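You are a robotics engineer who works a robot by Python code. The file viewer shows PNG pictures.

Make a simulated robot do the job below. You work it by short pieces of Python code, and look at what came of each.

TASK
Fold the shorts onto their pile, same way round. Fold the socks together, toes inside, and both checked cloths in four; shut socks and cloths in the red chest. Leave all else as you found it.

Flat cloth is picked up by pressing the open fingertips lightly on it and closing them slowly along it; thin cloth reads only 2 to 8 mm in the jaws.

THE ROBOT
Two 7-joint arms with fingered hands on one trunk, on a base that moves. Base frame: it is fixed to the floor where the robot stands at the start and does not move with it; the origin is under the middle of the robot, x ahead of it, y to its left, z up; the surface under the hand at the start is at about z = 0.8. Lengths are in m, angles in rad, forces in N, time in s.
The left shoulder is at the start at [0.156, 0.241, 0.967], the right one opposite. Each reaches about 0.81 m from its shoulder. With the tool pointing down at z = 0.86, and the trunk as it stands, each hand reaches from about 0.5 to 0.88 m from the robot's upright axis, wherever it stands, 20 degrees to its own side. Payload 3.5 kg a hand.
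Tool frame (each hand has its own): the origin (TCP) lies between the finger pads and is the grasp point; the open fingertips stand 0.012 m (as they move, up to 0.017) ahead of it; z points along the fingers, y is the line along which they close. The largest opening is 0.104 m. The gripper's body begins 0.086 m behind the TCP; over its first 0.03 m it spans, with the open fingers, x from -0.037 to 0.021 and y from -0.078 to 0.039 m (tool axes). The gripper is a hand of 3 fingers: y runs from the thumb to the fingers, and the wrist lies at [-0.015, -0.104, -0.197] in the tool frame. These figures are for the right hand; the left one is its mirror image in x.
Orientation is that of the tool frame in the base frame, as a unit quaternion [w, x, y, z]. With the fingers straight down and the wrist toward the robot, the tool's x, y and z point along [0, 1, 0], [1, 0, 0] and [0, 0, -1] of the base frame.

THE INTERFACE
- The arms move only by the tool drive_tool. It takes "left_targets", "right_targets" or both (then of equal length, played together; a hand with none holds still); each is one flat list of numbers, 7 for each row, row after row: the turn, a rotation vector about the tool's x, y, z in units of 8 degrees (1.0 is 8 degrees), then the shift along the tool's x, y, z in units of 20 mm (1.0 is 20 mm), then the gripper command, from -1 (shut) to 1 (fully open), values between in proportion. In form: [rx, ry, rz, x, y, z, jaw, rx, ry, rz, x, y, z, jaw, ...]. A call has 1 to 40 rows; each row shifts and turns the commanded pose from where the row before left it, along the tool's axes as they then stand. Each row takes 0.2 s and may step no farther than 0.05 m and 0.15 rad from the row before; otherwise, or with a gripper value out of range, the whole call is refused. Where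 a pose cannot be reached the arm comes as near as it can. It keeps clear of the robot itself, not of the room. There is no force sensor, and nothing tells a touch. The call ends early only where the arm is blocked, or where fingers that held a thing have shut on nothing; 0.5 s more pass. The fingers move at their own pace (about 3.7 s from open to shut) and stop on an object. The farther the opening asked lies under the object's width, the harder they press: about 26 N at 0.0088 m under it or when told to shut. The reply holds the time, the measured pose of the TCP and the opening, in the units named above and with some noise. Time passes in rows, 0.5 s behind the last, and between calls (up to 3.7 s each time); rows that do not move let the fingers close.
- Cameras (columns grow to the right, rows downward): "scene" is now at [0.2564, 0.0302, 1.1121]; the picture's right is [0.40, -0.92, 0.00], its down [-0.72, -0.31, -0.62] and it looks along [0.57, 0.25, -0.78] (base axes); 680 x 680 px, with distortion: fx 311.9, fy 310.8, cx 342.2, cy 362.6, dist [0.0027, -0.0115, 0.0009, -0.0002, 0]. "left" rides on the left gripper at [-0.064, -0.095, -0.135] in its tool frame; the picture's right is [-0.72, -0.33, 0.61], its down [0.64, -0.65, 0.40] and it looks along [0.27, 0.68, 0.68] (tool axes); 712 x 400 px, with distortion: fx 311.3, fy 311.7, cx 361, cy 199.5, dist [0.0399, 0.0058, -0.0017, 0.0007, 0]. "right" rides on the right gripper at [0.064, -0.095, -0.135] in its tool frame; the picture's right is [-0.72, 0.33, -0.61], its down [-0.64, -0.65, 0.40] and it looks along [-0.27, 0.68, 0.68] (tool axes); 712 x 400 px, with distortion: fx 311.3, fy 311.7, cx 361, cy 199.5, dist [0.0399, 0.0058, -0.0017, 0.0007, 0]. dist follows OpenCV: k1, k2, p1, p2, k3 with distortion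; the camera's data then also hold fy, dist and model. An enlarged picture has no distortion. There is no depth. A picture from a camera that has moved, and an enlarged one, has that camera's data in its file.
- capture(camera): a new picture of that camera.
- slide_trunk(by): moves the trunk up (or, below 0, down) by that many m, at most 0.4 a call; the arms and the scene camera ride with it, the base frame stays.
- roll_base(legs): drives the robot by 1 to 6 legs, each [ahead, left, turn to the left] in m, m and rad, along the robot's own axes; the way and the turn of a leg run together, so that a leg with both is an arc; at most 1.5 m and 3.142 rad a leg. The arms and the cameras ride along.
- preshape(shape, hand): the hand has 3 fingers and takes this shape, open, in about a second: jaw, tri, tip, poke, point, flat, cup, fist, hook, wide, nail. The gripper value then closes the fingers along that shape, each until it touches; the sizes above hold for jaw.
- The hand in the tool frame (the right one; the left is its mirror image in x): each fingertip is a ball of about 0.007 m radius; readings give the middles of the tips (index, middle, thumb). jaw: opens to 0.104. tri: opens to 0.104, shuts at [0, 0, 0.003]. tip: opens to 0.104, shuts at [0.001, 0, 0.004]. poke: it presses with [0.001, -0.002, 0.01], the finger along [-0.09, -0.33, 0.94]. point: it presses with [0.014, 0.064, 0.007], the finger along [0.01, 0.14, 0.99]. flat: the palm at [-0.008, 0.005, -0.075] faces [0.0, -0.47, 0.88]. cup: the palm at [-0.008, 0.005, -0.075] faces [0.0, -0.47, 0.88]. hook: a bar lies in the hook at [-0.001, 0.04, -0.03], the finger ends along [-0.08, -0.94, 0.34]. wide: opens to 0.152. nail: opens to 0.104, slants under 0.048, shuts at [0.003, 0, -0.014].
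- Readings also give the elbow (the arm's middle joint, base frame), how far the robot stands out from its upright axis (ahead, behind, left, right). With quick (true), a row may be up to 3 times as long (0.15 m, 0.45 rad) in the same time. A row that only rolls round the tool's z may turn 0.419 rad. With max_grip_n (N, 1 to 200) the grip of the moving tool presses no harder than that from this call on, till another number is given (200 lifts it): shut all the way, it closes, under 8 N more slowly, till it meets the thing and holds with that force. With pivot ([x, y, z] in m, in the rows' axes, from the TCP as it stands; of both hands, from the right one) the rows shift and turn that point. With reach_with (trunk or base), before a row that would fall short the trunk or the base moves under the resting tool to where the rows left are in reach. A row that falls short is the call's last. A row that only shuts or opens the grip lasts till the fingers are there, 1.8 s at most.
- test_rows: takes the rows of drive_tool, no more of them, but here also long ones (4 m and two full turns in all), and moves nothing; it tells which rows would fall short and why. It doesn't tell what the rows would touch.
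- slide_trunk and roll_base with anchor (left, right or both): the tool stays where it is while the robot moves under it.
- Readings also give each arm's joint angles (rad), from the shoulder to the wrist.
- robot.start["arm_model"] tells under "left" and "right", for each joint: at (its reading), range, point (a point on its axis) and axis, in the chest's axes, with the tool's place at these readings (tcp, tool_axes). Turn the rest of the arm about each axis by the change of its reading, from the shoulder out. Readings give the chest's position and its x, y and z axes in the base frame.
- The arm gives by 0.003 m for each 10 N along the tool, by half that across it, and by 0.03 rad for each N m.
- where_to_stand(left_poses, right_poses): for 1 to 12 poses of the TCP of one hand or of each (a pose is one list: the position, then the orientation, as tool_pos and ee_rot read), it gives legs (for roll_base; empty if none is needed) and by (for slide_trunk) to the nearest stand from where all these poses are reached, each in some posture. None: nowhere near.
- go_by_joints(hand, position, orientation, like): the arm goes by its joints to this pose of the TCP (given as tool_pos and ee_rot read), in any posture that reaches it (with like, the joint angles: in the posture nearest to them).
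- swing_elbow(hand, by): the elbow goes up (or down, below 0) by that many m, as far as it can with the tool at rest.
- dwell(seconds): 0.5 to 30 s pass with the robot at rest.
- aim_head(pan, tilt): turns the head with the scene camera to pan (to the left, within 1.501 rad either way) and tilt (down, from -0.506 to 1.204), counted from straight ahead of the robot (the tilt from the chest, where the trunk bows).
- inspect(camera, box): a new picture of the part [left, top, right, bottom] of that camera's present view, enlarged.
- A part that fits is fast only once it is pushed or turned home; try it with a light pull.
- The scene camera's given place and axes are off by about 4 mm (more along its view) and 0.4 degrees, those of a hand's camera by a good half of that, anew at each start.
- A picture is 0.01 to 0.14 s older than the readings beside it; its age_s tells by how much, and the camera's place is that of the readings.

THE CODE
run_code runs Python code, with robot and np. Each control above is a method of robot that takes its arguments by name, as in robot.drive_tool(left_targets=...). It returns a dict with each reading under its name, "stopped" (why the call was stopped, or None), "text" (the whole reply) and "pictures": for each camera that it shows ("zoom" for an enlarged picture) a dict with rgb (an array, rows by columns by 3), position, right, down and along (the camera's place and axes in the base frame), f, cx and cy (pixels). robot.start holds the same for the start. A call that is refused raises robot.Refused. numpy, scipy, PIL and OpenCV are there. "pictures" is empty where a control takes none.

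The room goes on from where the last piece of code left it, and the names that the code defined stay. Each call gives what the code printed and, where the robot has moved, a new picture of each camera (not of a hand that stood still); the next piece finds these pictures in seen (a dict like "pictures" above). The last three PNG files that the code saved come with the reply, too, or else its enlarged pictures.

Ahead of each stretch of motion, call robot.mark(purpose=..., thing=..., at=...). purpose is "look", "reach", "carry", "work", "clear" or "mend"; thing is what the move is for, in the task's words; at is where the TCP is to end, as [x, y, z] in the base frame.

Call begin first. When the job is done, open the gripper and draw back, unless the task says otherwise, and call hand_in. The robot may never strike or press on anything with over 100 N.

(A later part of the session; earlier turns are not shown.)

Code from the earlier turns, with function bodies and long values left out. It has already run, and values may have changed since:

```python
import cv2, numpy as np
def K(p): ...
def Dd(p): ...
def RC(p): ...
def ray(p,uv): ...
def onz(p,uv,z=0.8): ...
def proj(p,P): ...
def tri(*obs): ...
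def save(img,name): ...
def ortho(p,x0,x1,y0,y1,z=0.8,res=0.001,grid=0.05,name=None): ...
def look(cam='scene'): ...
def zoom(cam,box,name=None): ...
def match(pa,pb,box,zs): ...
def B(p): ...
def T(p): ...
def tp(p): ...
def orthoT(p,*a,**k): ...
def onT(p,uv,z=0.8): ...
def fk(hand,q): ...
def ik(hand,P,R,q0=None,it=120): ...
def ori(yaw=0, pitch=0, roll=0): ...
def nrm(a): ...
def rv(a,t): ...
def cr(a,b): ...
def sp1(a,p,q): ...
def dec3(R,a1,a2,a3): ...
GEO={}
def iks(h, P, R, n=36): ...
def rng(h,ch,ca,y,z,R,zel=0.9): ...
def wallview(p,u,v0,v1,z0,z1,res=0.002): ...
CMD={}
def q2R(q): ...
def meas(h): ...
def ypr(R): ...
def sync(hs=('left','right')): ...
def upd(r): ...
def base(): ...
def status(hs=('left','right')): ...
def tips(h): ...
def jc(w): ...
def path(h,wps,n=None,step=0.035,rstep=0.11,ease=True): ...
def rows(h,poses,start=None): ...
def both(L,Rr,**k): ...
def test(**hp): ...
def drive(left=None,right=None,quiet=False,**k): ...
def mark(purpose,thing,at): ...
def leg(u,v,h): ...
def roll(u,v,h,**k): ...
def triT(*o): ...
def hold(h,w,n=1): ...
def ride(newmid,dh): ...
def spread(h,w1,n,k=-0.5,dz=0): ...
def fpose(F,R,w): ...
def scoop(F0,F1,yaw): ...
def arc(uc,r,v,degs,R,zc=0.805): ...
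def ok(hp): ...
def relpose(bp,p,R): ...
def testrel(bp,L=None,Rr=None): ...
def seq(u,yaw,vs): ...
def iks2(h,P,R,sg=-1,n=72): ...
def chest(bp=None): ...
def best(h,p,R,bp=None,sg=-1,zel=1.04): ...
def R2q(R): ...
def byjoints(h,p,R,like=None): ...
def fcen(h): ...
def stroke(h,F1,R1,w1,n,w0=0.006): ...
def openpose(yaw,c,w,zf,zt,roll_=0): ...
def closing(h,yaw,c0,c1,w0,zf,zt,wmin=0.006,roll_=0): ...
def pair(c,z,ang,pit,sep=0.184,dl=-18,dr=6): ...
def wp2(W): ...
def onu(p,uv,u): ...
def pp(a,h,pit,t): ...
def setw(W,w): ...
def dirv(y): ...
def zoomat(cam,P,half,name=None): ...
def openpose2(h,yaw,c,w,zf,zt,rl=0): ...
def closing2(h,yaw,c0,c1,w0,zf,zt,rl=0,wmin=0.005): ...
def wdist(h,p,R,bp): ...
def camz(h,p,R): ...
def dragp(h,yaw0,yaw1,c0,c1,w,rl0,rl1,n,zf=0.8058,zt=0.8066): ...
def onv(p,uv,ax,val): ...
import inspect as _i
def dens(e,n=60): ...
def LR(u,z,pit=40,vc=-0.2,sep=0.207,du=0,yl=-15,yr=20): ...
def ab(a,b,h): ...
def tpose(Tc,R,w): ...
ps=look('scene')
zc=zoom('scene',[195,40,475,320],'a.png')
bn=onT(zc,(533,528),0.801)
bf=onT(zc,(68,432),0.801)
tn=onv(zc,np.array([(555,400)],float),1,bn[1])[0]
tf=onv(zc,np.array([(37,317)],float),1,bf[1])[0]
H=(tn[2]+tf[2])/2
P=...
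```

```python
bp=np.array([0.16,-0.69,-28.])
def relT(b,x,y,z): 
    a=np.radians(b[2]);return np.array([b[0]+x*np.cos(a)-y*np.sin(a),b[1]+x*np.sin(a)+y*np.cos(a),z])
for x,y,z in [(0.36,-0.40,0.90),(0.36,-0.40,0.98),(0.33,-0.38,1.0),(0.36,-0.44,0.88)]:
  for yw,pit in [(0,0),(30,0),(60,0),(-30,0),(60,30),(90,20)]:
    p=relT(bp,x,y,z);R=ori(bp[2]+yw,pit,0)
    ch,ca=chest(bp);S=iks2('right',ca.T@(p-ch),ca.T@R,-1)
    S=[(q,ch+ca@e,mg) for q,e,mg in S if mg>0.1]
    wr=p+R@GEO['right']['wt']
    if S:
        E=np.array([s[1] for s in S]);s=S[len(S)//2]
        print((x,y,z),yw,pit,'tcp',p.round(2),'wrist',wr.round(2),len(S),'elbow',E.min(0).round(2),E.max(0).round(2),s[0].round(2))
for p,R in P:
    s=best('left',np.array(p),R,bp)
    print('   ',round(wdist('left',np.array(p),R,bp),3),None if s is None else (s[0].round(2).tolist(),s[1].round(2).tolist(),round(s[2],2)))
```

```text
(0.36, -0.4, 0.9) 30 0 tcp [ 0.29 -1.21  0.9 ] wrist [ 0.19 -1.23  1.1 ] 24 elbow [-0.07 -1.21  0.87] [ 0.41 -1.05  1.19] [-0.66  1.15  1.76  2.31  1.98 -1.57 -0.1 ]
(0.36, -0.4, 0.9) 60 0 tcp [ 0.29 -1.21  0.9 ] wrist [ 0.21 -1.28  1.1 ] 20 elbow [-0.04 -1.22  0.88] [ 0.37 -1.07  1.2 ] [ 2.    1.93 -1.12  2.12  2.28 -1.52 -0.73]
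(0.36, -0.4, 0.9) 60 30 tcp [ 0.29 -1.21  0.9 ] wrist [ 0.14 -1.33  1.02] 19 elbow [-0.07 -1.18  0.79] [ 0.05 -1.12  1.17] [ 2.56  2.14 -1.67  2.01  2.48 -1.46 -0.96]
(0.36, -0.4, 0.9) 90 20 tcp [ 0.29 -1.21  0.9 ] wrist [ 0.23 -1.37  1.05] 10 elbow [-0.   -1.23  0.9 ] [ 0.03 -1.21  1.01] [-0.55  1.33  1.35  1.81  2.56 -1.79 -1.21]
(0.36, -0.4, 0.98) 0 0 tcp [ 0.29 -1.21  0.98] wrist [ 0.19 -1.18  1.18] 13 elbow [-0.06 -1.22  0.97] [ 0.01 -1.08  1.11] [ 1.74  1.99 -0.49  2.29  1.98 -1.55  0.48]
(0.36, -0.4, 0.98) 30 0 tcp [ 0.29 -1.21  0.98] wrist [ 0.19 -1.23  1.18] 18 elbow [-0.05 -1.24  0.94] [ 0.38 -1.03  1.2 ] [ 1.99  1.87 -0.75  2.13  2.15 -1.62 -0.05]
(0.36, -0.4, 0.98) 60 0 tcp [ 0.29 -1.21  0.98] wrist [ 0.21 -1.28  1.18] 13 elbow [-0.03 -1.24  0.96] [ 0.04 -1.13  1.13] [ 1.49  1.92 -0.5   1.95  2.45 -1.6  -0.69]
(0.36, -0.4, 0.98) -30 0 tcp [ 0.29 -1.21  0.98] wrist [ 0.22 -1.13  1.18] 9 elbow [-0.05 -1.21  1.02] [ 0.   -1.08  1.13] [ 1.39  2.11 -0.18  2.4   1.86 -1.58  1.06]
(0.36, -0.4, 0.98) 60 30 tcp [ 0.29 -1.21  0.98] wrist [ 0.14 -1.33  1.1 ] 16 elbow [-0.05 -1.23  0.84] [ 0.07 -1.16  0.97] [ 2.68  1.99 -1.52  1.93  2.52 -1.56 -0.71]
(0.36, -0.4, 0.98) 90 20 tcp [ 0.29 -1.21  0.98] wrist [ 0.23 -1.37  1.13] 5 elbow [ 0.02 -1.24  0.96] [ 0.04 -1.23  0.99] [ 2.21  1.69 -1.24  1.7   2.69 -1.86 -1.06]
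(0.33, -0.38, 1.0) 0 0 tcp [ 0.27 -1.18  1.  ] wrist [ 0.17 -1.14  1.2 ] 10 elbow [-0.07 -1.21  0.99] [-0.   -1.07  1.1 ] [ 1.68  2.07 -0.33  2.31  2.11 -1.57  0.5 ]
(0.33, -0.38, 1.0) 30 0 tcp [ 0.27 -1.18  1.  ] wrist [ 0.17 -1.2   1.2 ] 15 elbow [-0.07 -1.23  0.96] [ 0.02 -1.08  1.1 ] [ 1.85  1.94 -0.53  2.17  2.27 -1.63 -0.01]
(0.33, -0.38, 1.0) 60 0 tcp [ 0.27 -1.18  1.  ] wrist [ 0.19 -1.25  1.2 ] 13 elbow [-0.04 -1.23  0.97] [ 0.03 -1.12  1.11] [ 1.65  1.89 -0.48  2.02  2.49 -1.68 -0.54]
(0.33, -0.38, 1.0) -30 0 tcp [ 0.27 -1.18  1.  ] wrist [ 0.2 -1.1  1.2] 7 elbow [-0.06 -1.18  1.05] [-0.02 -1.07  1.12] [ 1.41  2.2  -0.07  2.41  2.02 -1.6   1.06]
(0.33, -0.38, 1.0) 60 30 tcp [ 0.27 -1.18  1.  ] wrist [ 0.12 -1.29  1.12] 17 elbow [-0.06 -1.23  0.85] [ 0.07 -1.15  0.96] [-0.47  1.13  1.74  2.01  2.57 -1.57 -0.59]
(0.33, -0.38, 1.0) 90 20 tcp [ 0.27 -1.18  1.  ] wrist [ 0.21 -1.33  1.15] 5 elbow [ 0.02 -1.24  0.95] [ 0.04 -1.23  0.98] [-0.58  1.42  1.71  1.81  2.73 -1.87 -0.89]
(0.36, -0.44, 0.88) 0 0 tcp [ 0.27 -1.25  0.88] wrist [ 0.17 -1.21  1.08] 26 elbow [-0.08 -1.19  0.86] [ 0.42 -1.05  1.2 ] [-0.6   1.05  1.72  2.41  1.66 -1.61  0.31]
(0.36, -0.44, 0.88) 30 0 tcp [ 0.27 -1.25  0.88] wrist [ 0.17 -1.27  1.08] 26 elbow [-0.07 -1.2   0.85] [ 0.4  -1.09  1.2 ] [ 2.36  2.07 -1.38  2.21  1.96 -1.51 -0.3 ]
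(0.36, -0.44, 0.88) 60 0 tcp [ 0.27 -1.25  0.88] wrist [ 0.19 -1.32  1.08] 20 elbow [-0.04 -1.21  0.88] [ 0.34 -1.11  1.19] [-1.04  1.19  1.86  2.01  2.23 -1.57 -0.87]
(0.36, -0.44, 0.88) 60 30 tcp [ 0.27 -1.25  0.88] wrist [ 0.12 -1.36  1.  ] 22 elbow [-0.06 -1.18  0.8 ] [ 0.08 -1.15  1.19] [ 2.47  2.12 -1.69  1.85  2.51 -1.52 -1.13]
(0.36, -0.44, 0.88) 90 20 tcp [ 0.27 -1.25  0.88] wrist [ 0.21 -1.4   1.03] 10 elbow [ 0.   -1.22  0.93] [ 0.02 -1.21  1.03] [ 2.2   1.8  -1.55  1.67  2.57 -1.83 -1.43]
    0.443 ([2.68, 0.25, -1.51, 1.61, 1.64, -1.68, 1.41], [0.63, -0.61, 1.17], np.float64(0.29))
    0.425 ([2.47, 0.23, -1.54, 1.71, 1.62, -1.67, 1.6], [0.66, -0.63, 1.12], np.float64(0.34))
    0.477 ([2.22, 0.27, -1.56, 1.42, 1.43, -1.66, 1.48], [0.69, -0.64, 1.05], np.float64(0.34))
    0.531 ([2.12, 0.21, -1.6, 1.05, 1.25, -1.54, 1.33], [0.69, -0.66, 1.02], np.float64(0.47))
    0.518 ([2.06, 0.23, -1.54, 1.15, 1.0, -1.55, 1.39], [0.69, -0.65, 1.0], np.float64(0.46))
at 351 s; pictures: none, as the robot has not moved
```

```python
P=[([0.62,-0.90,1.06],ori(-30,0,0)),([0.62,-0.93,0.94],ori(-20,-5,0)),([0.72,-0.937,0.87],ori(-8,-10,0)),([0.81,-0.937,0.83],ori(0,-10,0)),([0.845,-0.937,0.84],ori(0,15,0))]
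for bp in [np.array(x) for x in [(0.14,-0.55,-50.),(0.14,-0.58,-45.),(0.14,-0.52,-55.)]]:
    print(bp,'right hand at',relT(bp,0.5,-0.33,0.95).round(2))
    for p,R in P:
        s=best('left',np.array(p),R,bp)
        print('   ',round(wdist('left',np.array(p),R,bp),3),None if s is None else (s[0].round(2).tolist(),s[1].round(2).tolist(),round(s[2],2)))
print(robot.start['arm_model']['left']['range'])
print(best('right',relT(base(),0.5,-0.33,0.96),ori(base()[2]+25,5,0)))
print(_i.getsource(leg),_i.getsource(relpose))
```

```text
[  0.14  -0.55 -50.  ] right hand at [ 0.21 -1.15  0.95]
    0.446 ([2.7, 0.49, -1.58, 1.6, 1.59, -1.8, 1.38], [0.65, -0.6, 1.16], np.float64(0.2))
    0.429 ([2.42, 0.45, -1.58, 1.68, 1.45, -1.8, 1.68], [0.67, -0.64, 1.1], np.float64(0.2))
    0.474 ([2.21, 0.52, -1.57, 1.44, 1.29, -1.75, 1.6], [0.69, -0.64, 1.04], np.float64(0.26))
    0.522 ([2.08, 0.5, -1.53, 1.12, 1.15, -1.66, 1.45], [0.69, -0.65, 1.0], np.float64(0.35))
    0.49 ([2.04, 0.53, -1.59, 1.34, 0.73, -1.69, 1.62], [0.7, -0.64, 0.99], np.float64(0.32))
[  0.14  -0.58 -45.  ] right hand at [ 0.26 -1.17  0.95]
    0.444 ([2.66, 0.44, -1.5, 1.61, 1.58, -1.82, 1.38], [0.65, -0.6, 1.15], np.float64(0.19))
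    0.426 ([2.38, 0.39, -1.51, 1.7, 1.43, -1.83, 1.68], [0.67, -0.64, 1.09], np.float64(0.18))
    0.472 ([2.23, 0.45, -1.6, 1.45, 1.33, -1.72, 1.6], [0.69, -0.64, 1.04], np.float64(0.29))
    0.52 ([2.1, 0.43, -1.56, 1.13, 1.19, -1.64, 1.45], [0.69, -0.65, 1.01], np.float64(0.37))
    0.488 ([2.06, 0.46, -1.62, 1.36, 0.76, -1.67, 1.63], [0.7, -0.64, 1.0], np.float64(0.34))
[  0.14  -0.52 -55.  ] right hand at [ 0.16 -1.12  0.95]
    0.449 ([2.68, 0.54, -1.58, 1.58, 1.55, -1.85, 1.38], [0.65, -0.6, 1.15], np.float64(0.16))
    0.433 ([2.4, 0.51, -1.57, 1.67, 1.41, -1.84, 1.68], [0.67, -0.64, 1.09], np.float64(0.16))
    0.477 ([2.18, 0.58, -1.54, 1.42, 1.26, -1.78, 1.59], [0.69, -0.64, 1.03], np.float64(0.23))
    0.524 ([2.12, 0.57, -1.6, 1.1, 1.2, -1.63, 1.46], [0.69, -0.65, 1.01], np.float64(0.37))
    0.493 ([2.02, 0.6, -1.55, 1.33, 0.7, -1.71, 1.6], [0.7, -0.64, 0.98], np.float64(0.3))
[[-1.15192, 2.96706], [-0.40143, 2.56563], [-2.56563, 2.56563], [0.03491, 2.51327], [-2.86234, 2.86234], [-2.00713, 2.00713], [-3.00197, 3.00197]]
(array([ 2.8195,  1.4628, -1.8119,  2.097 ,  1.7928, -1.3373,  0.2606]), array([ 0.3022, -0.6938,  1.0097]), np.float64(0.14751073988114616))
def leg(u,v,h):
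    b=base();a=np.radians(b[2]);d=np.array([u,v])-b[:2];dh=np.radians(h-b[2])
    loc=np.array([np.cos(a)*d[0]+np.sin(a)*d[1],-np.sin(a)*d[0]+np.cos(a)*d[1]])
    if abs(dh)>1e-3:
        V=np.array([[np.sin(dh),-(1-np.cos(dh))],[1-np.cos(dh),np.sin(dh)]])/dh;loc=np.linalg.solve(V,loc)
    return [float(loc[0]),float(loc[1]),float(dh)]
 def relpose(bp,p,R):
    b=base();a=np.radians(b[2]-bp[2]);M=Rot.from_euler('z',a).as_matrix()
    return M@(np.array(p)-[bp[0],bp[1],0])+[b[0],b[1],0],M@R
at 351 s; pictures: none, as the robot has not moved
```

```python
b0=base();bp=np.array([0.14,-0.58,-45.])
pL=relT(b0,0.575,0.10,1.06);RL=ori(b0[2]+3,0,0);pR=relT(b0,0.49,-0.35,0.96);RR=ori(b0[2]+15,0,0)
print(best('right',pR,RR),best('left',pL,RL))
hp=both([(pL,RL,0)],[(pR,RR,0.055)],step=0.025,rstep=0.08);print(len(hp['left']),ok(hp))
if ok(hp):
    mark('carry','purple checked cloth',relT(bp,0.575,0.10,1.06));drive(**hp)
```

```text
(array([ 2.2816,  1.4422, -1.2005,  2.0913,  1.6971, -1.5524,  0.4323]), array([ 0.3163, -0.6944,  0.9991]), np.float64(0.4219970742835124)) (array([ 2.6441,  0.4571, -1.4919,  1.5916,  1.5948, -1.6968,  1.1806]), array([0.5833, 0.1634, 1.1496]), np.float64(0.31028040004485047))
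15 True
left p [ 0.7535 -0.1088  1.0593] ypr [-4.2  0.2  0.1] w 0.0067 cmd-meas mm [-0.3  0.4  0.7] elbow [0.5703 0.1655 1.164 ] q [2.721, 0.459, -1.602, 1.597, 1.66, -1.616, 1.175]
right p [ 0.6183 -0.5442  0.9583] ypr [ 8.3 -0.   0.4] w 0.0536 cmd-meas mm [-3.3 -0.7  1.7] elbow [ 0.3083 -0.6932  1.011 ] q [2.672, 1.445, -1.637, 2.084, 1.723, -1.485, 0.421]
base [ 0.1704 -0.1387 -6.885 ] chest [ 0.3056 -0.1528  0.9765] t 354.2 stopped None
at 354 s; pictures: scene, right, left
```

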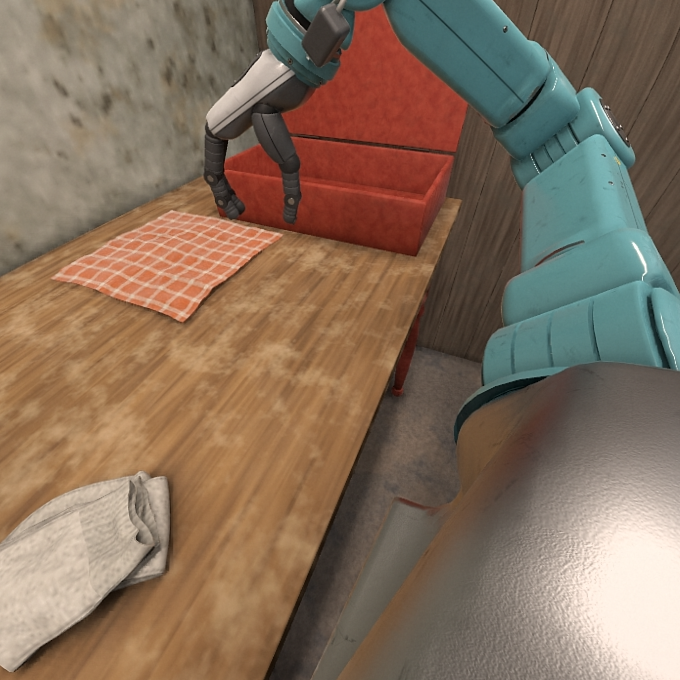

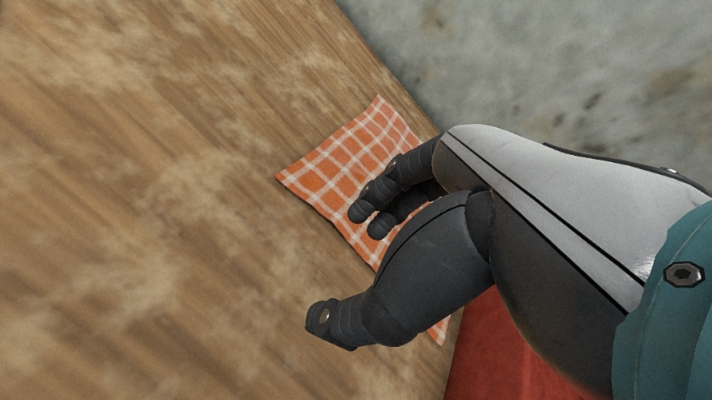

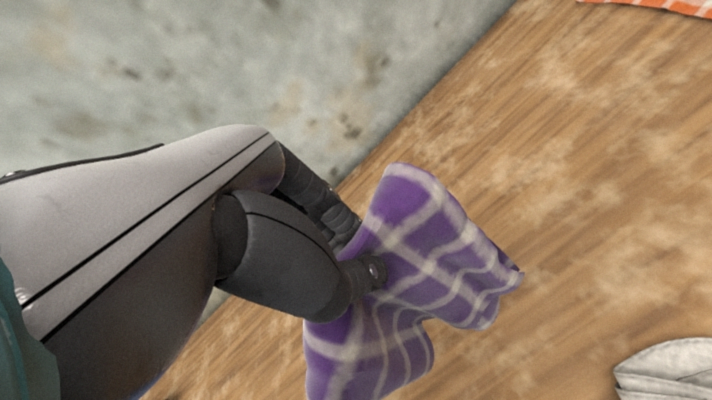

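```python
roll(*bp)
r=robot.aim_head(pan=0.15,tilt=0.75);upd(r)
ps=look('scene');print(T(ps['position']))
```

```text
left p [ 0.7678 -0.2332  1.0593] ypr [-9.4  0.2  0.1] w 0.0067 cmd-meas mm [0. 0. 0.] elbow [0.613  0.0577 1.164 ] q [2.721, 0.457, -1.604, 1.595, 1.658, -1.62, 1.182]
right p [ 0.5901 -0.6527  0.9582] ypr [ 2.6 -0.   0.4] w 0.0536 cmd-meas mm [0. 0. 0.] elbow [ 0.2676 -0.7702  1.011 ] q [2.672, 1.445, -1.637, 2.084, 1.723, -1.485, 0.421]
base [  0.1871  -0.201  -12.7292] chest [ 0.3177 -0.2323  0.9765] t 359.2 stopped stopped in leg 1: the robot was blocked (the scanner: something stands in the base's way); the commanded pose is now the measured one
[ 0.4489 -0.2494  1.126 ]
at 361 s; pictures: scene, right, left
```

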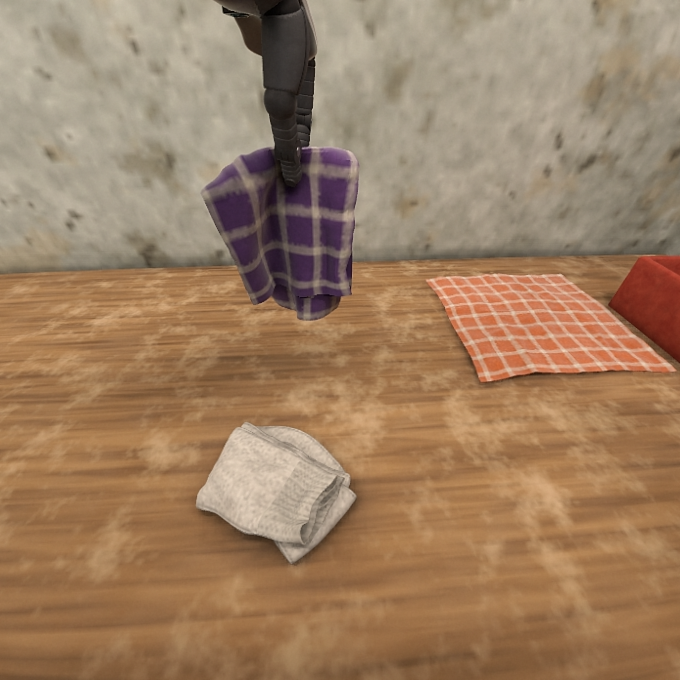

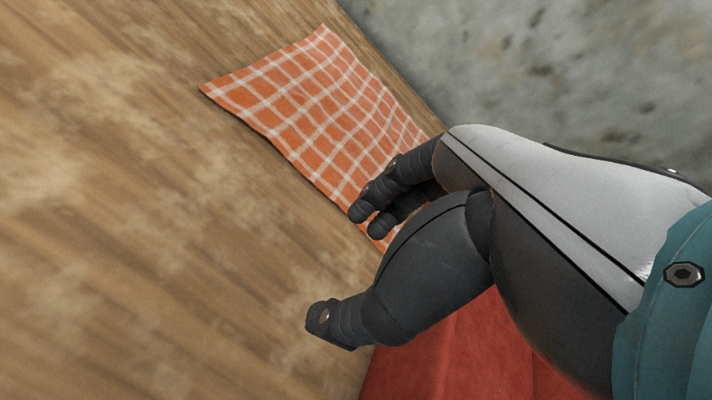

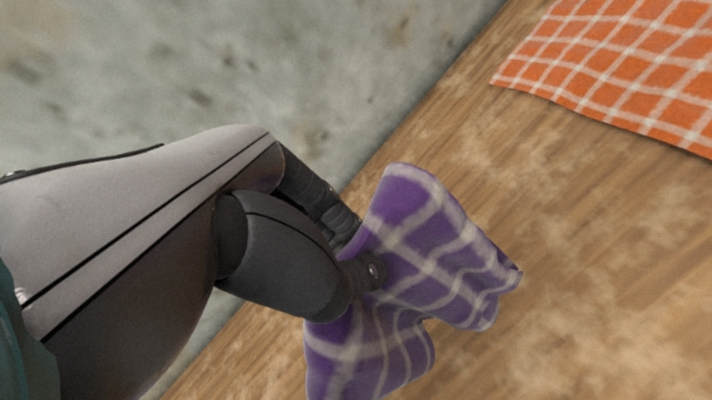

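```python
def legs(ps_):
    b=base();out=[]
    for u,v,h in ps_:
        a=np.radians(b[2]);d=np.array([u,v])-b[:2];dh=np.radians(h-b[2])
        loc=np.array([np.cos(a)*d[0]+np.sin(a)*d[1],-np.sin(a)*d[0]+np.cos(a)*d[1]])
        if abs(dh)>1e-3:
            V=np.array([[np.sin(dh),-(1-np.cos(dh))],[1-np.cos(dh),np.sin(dh)]])/dh;loc=np.linalg.solve(V,loc)
        out.append([float(loc[0]),float(loc[1]),float(dh)]);b=np.array([u,v,h])
    return out
def roll2(ps_,**k):
    r=robot.roll_base(legs=legs(ps_),**k);upd(r);sync();status();return r
roll2([(0.11,-0.39,-29),(0.13,-0.58,-45)])
ps=look('scene');print(T(ps['position']))
```

```text
left p [ 0.5977 -0.9228  1.0591] ypr [-42.1   0.2   0.1] w 0.0067 cmd-meas mm [0. 0. 0.] elbow [ 0.6242 -0.5942  1.164 ] q [2.721, 0.456, -1.604, 1.595, 1.658, -1.62, 1.182]
right p [ 0.2215 -1.1795  0.9578] ypr [-30.1   0.    0.4] w 0.0536 cmd-meas mm [0. 0. 0.] elbow [-0.1136 -1.1036  1.011 ] q [2.672, 1.445, -1.637, 2.084, 1.723, -1.485, 0.421]
base [  0.1242  -0.5832 -45.5024] chest [ 0.2196 -0.6785  0.9765] t 364.1 stopped None
[ 0.3208 -0.7639  1.126 ]
at 365 s; pictures: scene, right, left
```

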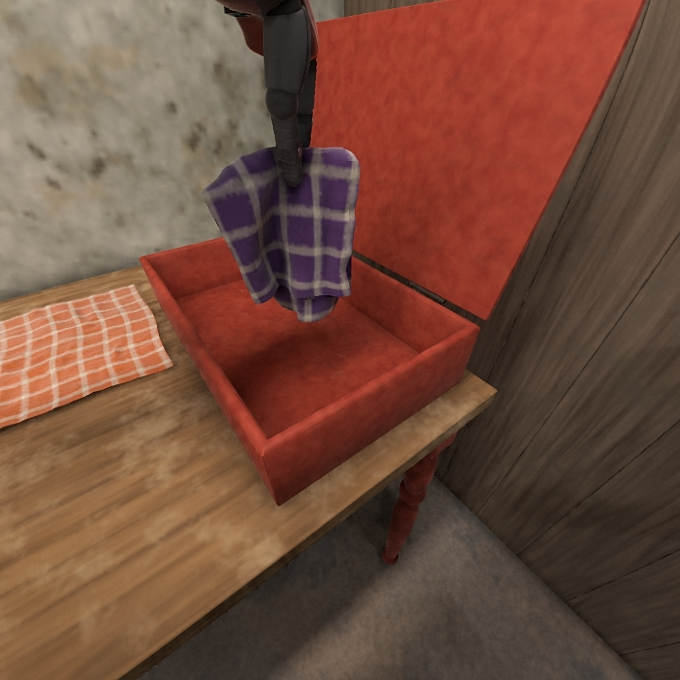

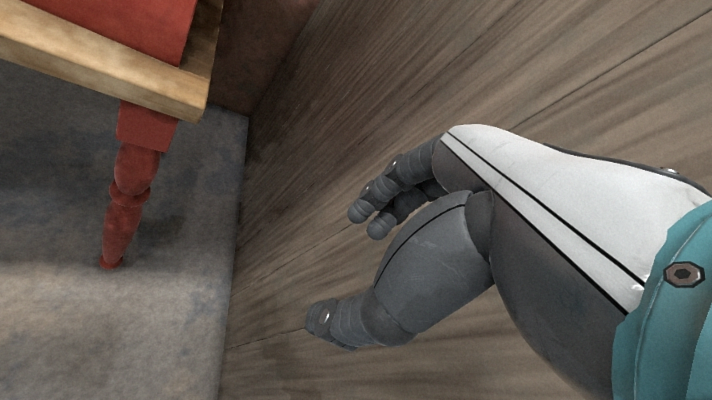

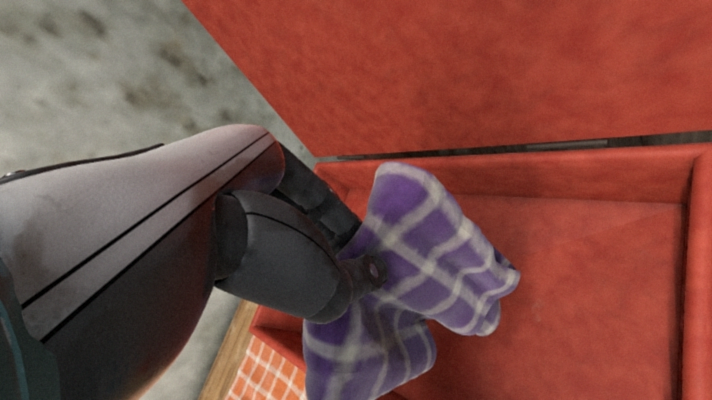

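```python
print('bottom',onT(ps,np.array([(279,505),(464,377)],float),0.801).round(4))
print('top outer',onT(ps,np.array([(263,455),(140,257),(479,327)],float),0.9005).round(4))
print('top inner',onT(ps,np.array([(268,438),(146,259),(464,328)],float),0.9005).round(4))
print('floor corner',onv(ps,np.array([(178,299)],float),0,0.914),onv(ps,np.array([(420,353)],float),1,-1.065))
print('lid',onv(ps,np.array([(487,319),(645,0)],float),0,0.466).round(4))
pl=look('left');print(onT(pl,np.array([(684,205)],float),0.813))
zs=zoom('scene',[120,200,500,580],'a.png')
```

```text
bottom [[ 0.4666 -0.7927  0.801 ]
 [ 0.4678 -1.0963  0.801 ]]
top outer [[ 0.4648 -0.7927  0.9005]
 [ 0.9249 -0.7954  0.9005]
 [ 0.4649 -1.0793  0.9005]]
top inner [[ 0.4768 -0.8033  0.9005]
 [ 0.9104 -0.8017  0.9005]
 [ 0.4745 -1.0631  0.9005]]
floor corner [[ 0.914  -0.8242  0.8139]] [[ 0.5291 -1.065   0.8211]]
lid [[ 0.466  -1.0947  0.9051]
 [ 0.466  -1.1726  1.182 ]]
[[ 0.4757 -1.0702  0.813 ]]
at 366 s; pictures: a.png
```

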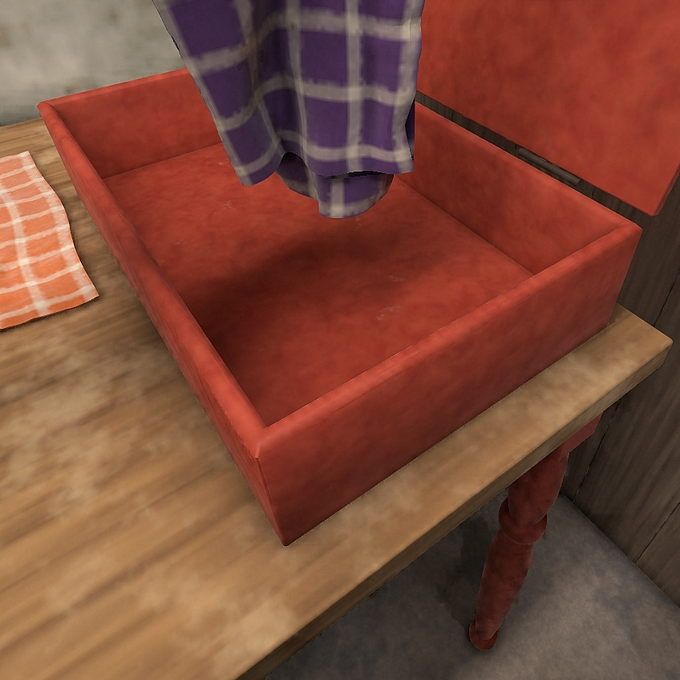

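```python
W=[([0.585,-0.937,0.968],ori(-16,-10,0),0,5),([0.64,-0.937,0.928],ori(-8,-12,0),0,4),([0.725,-0.937,0.878],ori(-2,-15,0),0,5),([0.795,-0.937,0.845],ori(0,-15,0),0,4)]
hp=dict(left=path('left',W));print(len(hp['left']),ok(hp))
if ok(hp):
    mark('carry','purple checked cloth',W[-1][0]);drive(**hp)
    zs=zoomat('scene',[0.75,-0.937,0.83],0.14,'zs.png')
```

```text
23 True
left p [ 0.7949 -0.9373  0.8449] ypr [ -0.1 -15.   -0.1] w 0.0067 cmd-meas mm [0.1 0.3 0.1] elbow [ 0.6653 -0.6535  1.052 ] q [2.283, 0.408, -1.883, 1.037, 1.538, -1.499, 1.389]
base [  0.1242  -0.5837 -45.5024] chest [ 0.2197 -0.6788  0.9765] t 371.0 stopped None
at 371 s; pictures: scene, left, zs.png
```

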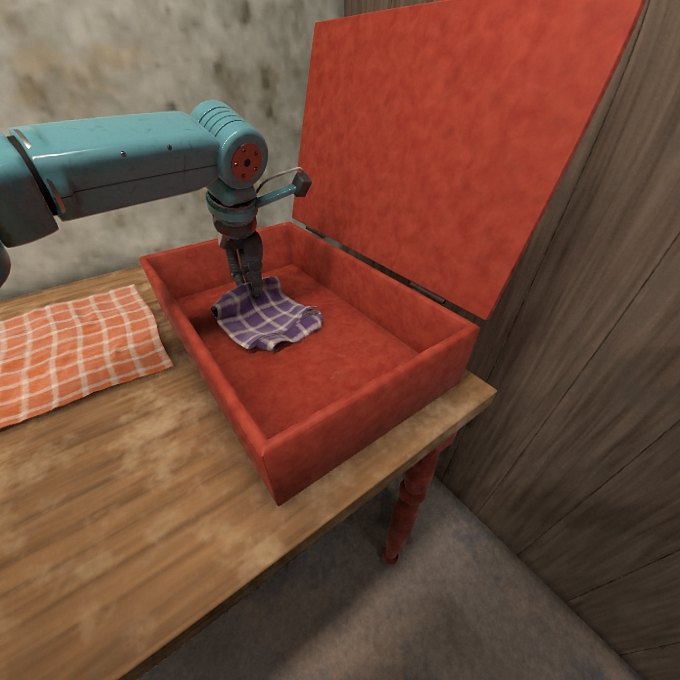

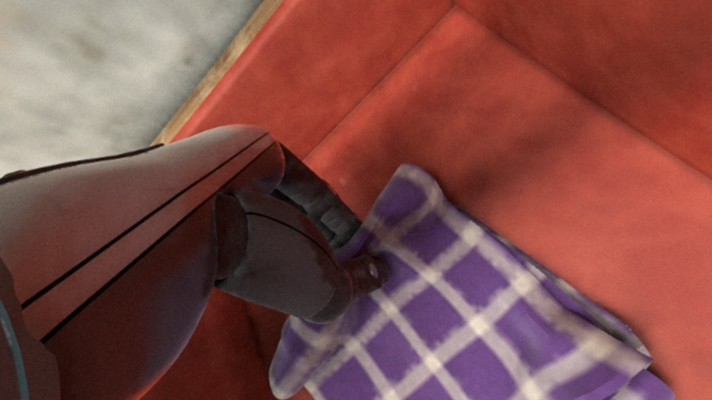

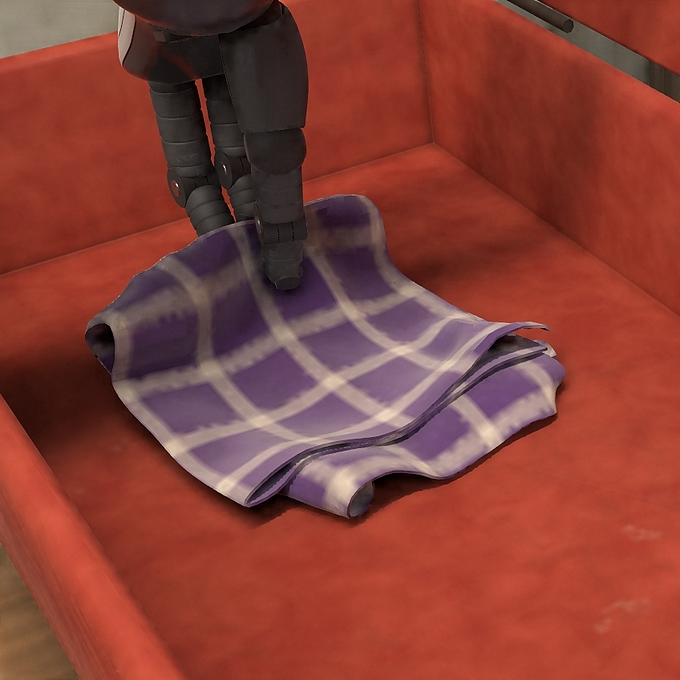

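```python
a=zoomat('scene',[0.69,-0.935,0.825],0.075,'a.png');orthoT(zs,0.62,0.88,-1.06,-0.81,z=0.822,res=0.0005,grid=0.02,name='o.png')
```

```text
at 371 s; pictures: a.png, o.png
```

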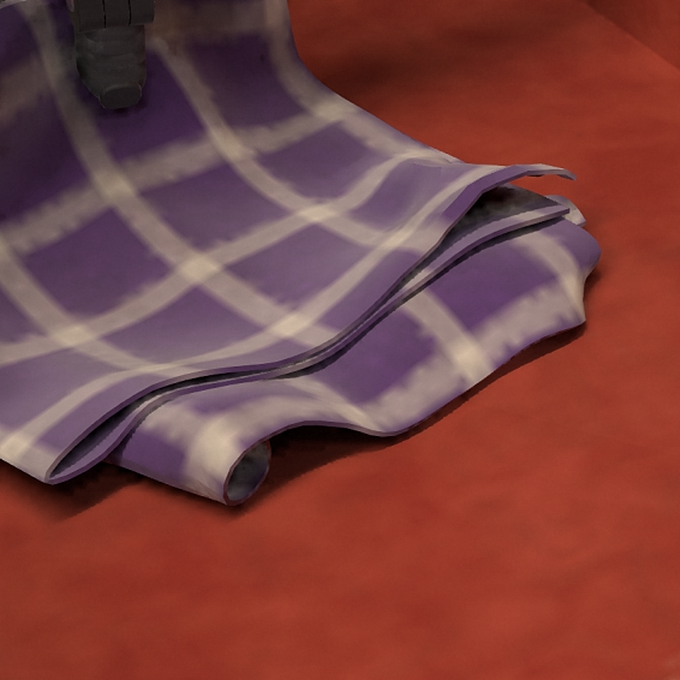

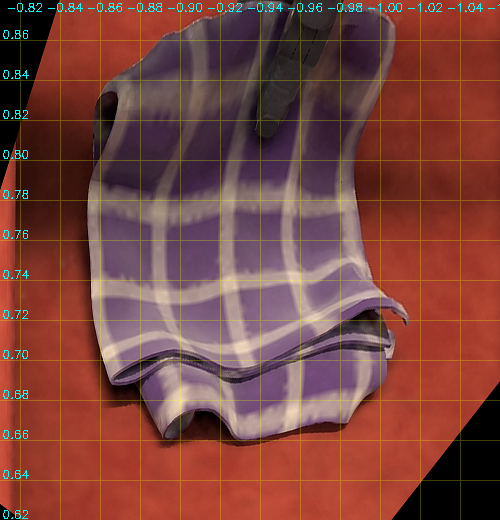

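```python
L=path('left',[([0.812,-0.942,0.831],ori(0,-15,0),0,3)],ease=False);CM0=dict(CMD);CMD['left']=L[-1]
T0=L[-1][0]+L[-1][1]@np.array([0,-0.011,0.003]);print(T0)
for i in range(1,7):
    s=i/6;w=0.007+0.025*s;Tc=T0+(np.array([0.832,-0.942,0.836])-T0)*s**1.5;p,R,_=tpose(Tc,ori(0,-15+33*s,0),w);L.append((p,R,min(0.032,w+0.008)))
CMD['left']=L[-1]
L+=path('left',[([0.845,-0.935,0.90],None,0.032),([0.80,-0.86,0.98],ori(-15,5,0),0.07)])
CMD.update(CM0);hp=dict(left=L);print(len(L),ok(hp))
if ok(hp):
    mark('clear','purple checked cloth',L[-1][0]);drive(**hp)
    zs=zoomat('scene',[0.76,-0.937,0.82],0.13,'zs.png');orthoT(zs,0.62,0.92,-1.07,-0.80,z=0.825,res=0.0005,grid=0.02,name='o.png')
```

```text
[ 0.8006 -0.942   0.8309]
16 True
left p [ 0.8    -0.8599  0.9811] ypr [-15.1   5.   -0.1] w 0.0697 cmd-meas mm [-0.  -0.1 -1.1] elbow [ 0.6642 -0.5385  1.125 ] q [2.679, 0.703, -1.967, 1.566, 1.396, -1.478, 1.306]
base [  0.1225  -0.583  -45.5597] chest [ 0.2193 -0.6786  0.9774] t 374.8 stopped None
at 375 s; pictures: scene, left, zs.png, o.png
```

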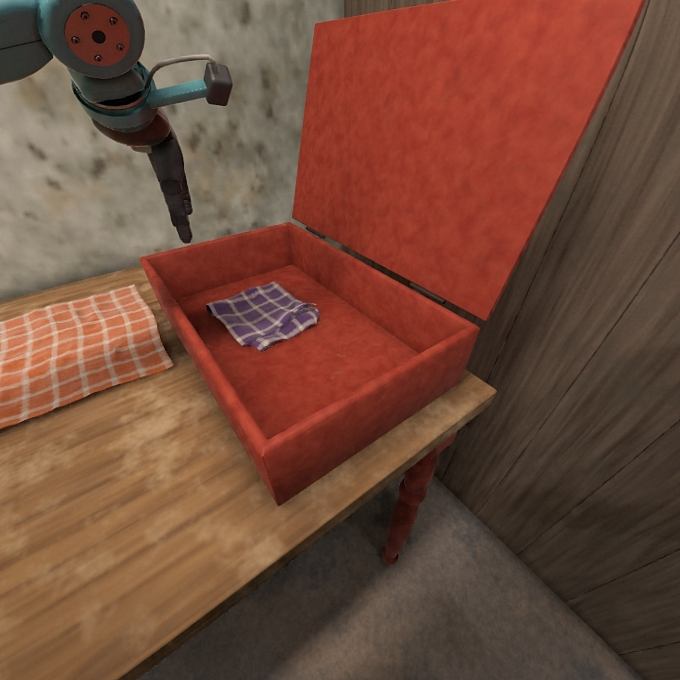

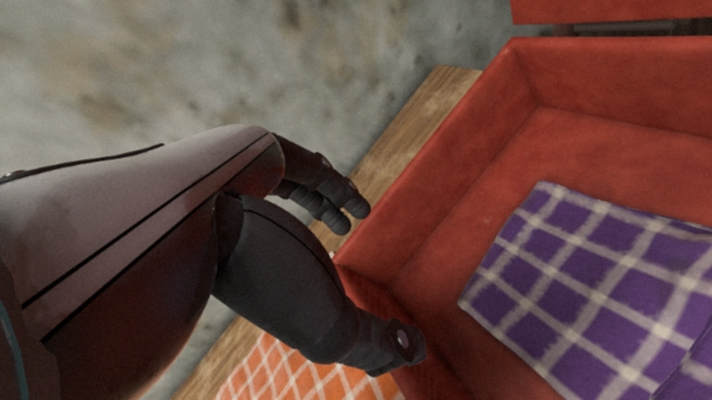

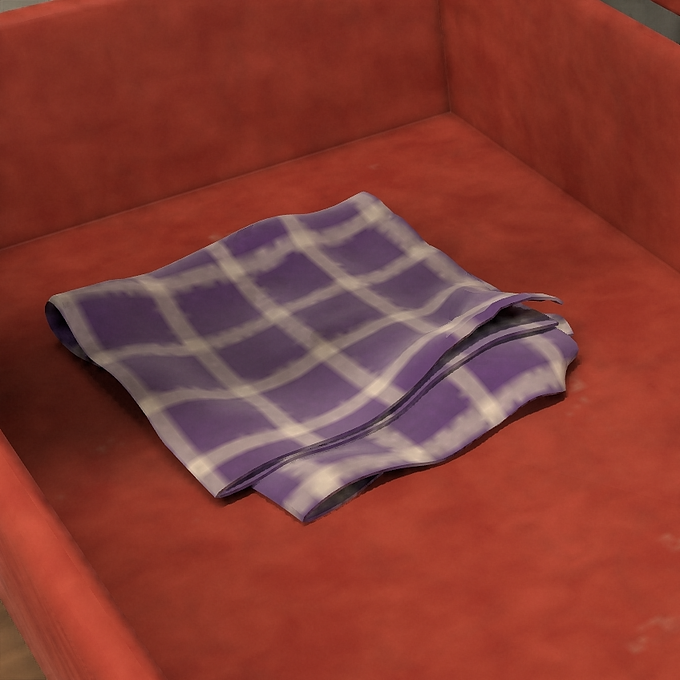

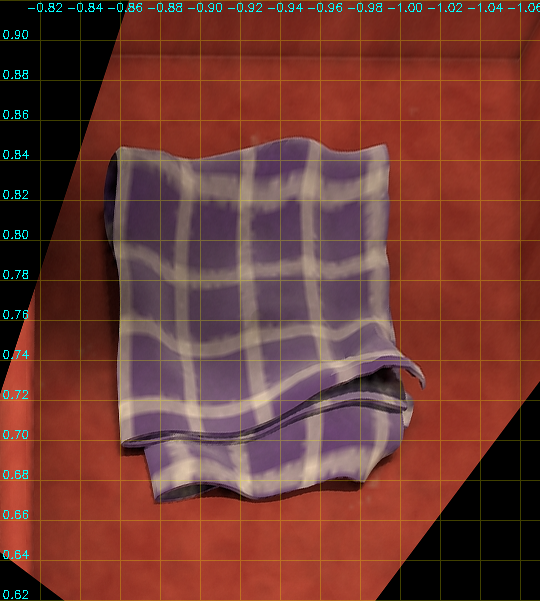

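```python
b0=base()
hp=dict(right=path('right',[(relT(b0,0.51,-0.22,0.98),ori(b0[2]+8,0,0),0.08)]));print(len(hp['right']),ok(hp))
mark('reach','orange checked cloth',[0.888,-0.74,0.83]);drive(**hp)
roll2([(0.168,-0.52,0)])
r=robot.aim_head(pan=-0.15,tilt=0.75);upd(r)
zs=zoomat('scene',[0.87,-0.62,0.80],0.22,'zs.png')
orthoT(zs,0.70,1.08,-0.82,-0.42,z=0.803,res=0.0006,grid=0.05,name='o.png')
```

```text
5 True
right p [ 0.3223 -1.1004  0.9802] ypr [-37.6  -0.1  -0.1] w 0.0791 cmd-meas mm [ 0.3 -0.8 -0.2] elbow [-0.0199 -1.1295  1.082 ] q [2.649, 1.044, -1.578, 2.147, 1.651, -1.517, 0.99]
base [  0.1225  -0.5829 -45.5597] chest [ 0.2194 -0.6785  0.9774] t 376.9 stopped None
left p [ 0.8449 -0.2387  0.981 ] ypr [29.9  4.9 -0.1] w 0.0697 cmd-meas mm [0. 0. 0.] elbow [ 0.5211 -0.1073  1.125 ] q [2.677, 0.703, -1.967, 1.566, 1.396, -1.478, 1.307]
right p [ 0.6767 -0.7467  0.9802] ypr [ 7.5 -0.1 -0.1] w 0.0791 cmd-meas mm [0. 0. 0.] elbow [ 0.4555 -1.0085  1.082 ] q [2.648, 1.044, -1.578, 2.145, 1.651, -1.517, 0.99]
base [ 0.1699 -0.5226 -0.6398] chest [ 0.3055 -0.5206  0.9774] t 379.5 stopped None
at 381 s; pictures: scene, right, left, zs.png, o.png
```

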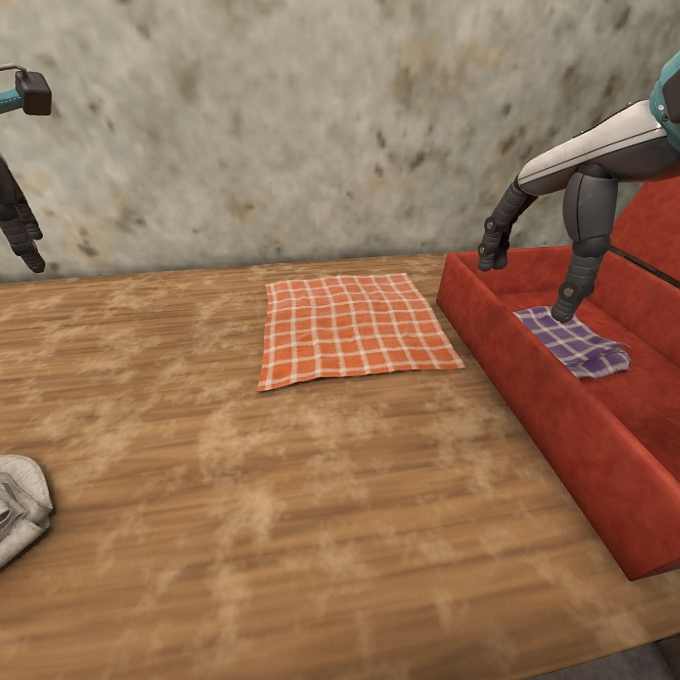

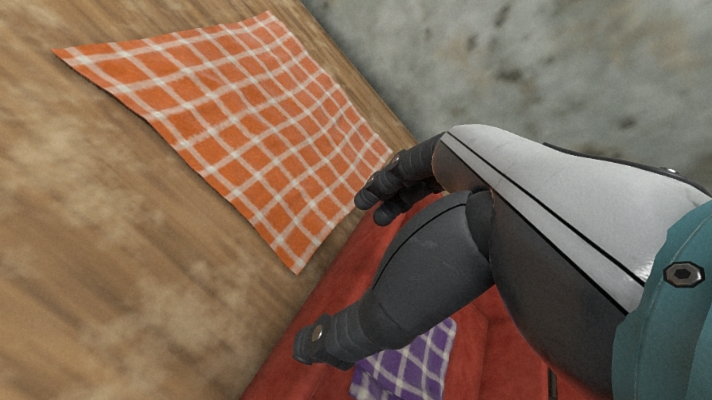

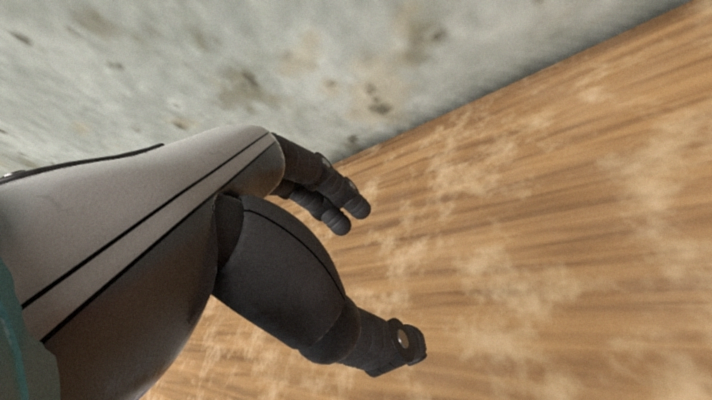

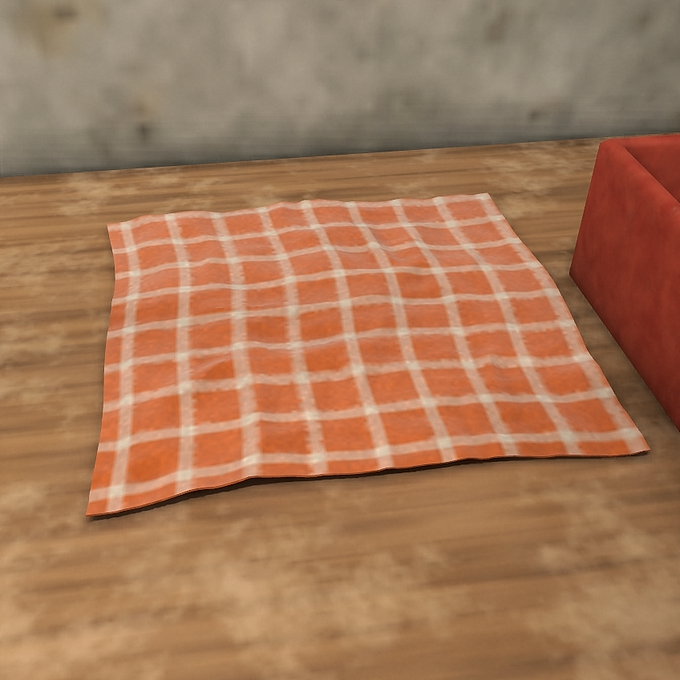

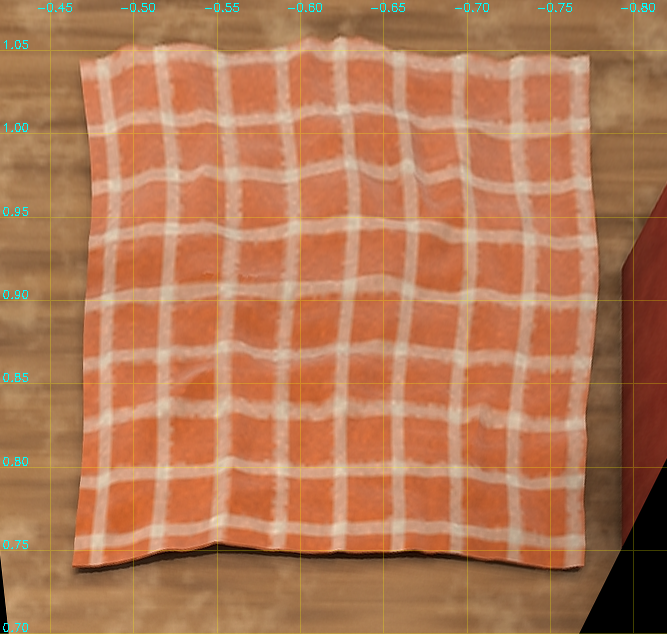

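```python
zr=zoom('right',[20,0,520,281],'a.png')
orthoT(zr,0.70,1.08,-0.82,-0.42,z=0.803,res=0.0006,grid=0.05,name='o.png')
pr=look('right');print(triT((pr,(52,49)),(zs,(85,515))),triT((pr,(297,274)),(zs,(651,450))),triT((pr,(269,10)),(zs,(107,225))))
```

```text
(array([ 0.7475, -0.4616,  0.7948]), array([0.8, 0.8])) (array([ 0.7443, -0.7711,  0.8009]), array([2.1, 2.1])) (array([ 1.0541, -0.4666,  0.7958]), array([0.4, 0.4]))
at 381 s; pictures: a.png, o.png
```

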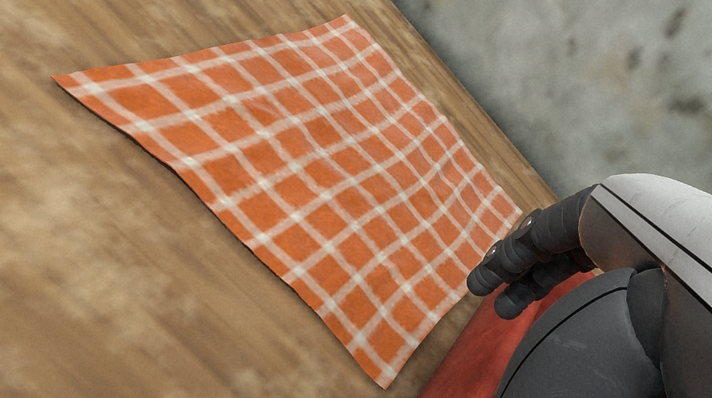

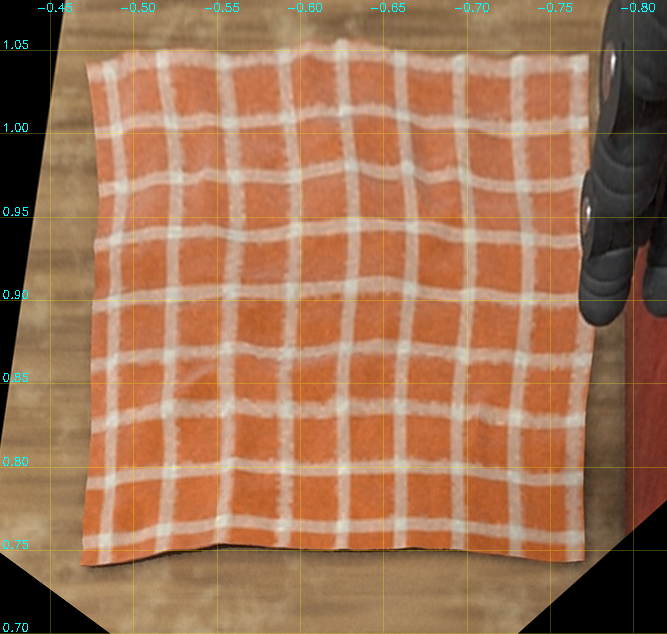

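```python
cL=np.array([0.8945,-0.512]);cR=np.array([0.8925,-0.738]);w0=0.076
pL,RL,_=openpose(0,cL,w0,0.8058,0.8058);pR,RR,_=openpose(0,cR,w0,0.8058,0.8058)
h1=both([(pL+[-0.005,0.04,0.07],RL,w0,7),(pL+[0,0,0.02],RL,w0,2.5),(pL,RL,w0,2.5)],[(pR+[-0.035,0,0.07],RR,w0,7),(pR+[0,0,0.02],RR,w0,2.5),(pR,RR,w0,2.5)])
print(len(h1['left']),max(np.linalg.norm(np.diff([x[0] for x in h1['left']],axis=0),axis=1)))
hp=dict(left=h1['left']+closing('left',0,cL,cL,w0,0.8058,0.8058),right=h1['right']+closing('right',0,cR,cR,w0,0.8058,0.8058));print(len(hp['left']),ok(hp))
```

```text
15 0.04175226399293082
32 True
at 381 s; pictures: scene
```

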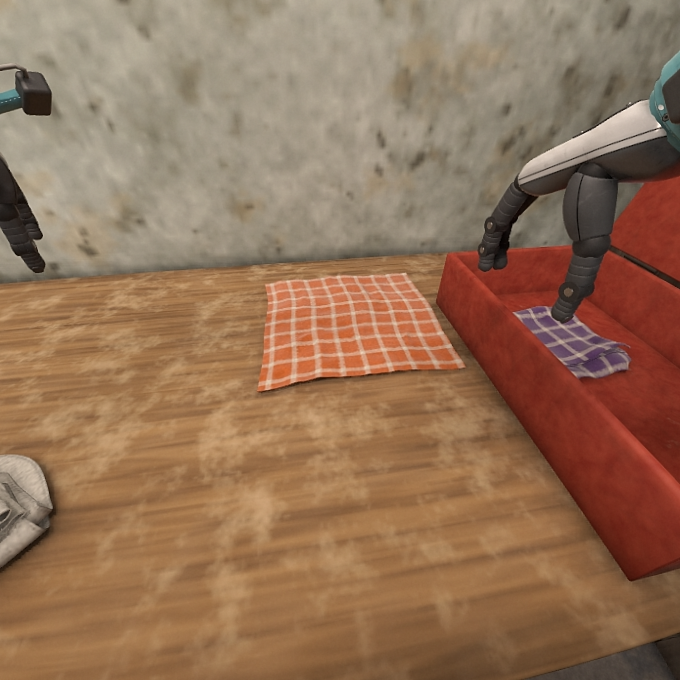

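```python
mark('reach','orange checked cloth',(pL+pR)/2);drive(**h1)
print(tips('left'),tips('right'))
a=zoomat('left',[0.894,-0.512,0.805],0.055,'a.png');b=zoomat('right',[0.894,-0.738,0.805],0.055,'b.png')
orthoT(a,0.82,0.98,-0.62,-0.46,z=0.803,res=0.0004,grid=0.02,name='o.png')
```

```text
left p [ 0.8944 -0.5117  0.8123] ypr [ 0.   0.8 -0.1] w 0.0759 cmd-meas mm [ 0.1 -0.3 -2.9] elbow [ 0.6188 -0.2765  1.047 ] q [2.243, 0.108, -1.925, 1.199, 1.335, -1.089, 1.225]
right p [ 0.8927 -0.7377  0.8118] ypr [-0.2  0.6 -0.1] w 0.075 cmd-meas mm [-0.2 -0.3 -2.4] elbow [ 0.5686 -0.9281  1.0221] q [2.185, 0.667, -1.805, 1.484, 1.243, -1.058, 0.935]
base [ 0.17   -0.5224 -0.6398] chest [ 0.3044 -0.5201  0.9785] t 384.1 stopped None
[[ 0.9397 -0.5183  0.809 ]
 [ 0.9392 -0.5007  0.8091]
 [ 0.8485 -0.5123  0.8087]] [[ 0.9371 -0.7315  0.8077]
 [ 0.9381 -0.7483  0.8084]
 [ 0.8468 -0.7374  0.8079]]
at 384 s; pictures: scene, right, left, a.png, b.png, o.png
```

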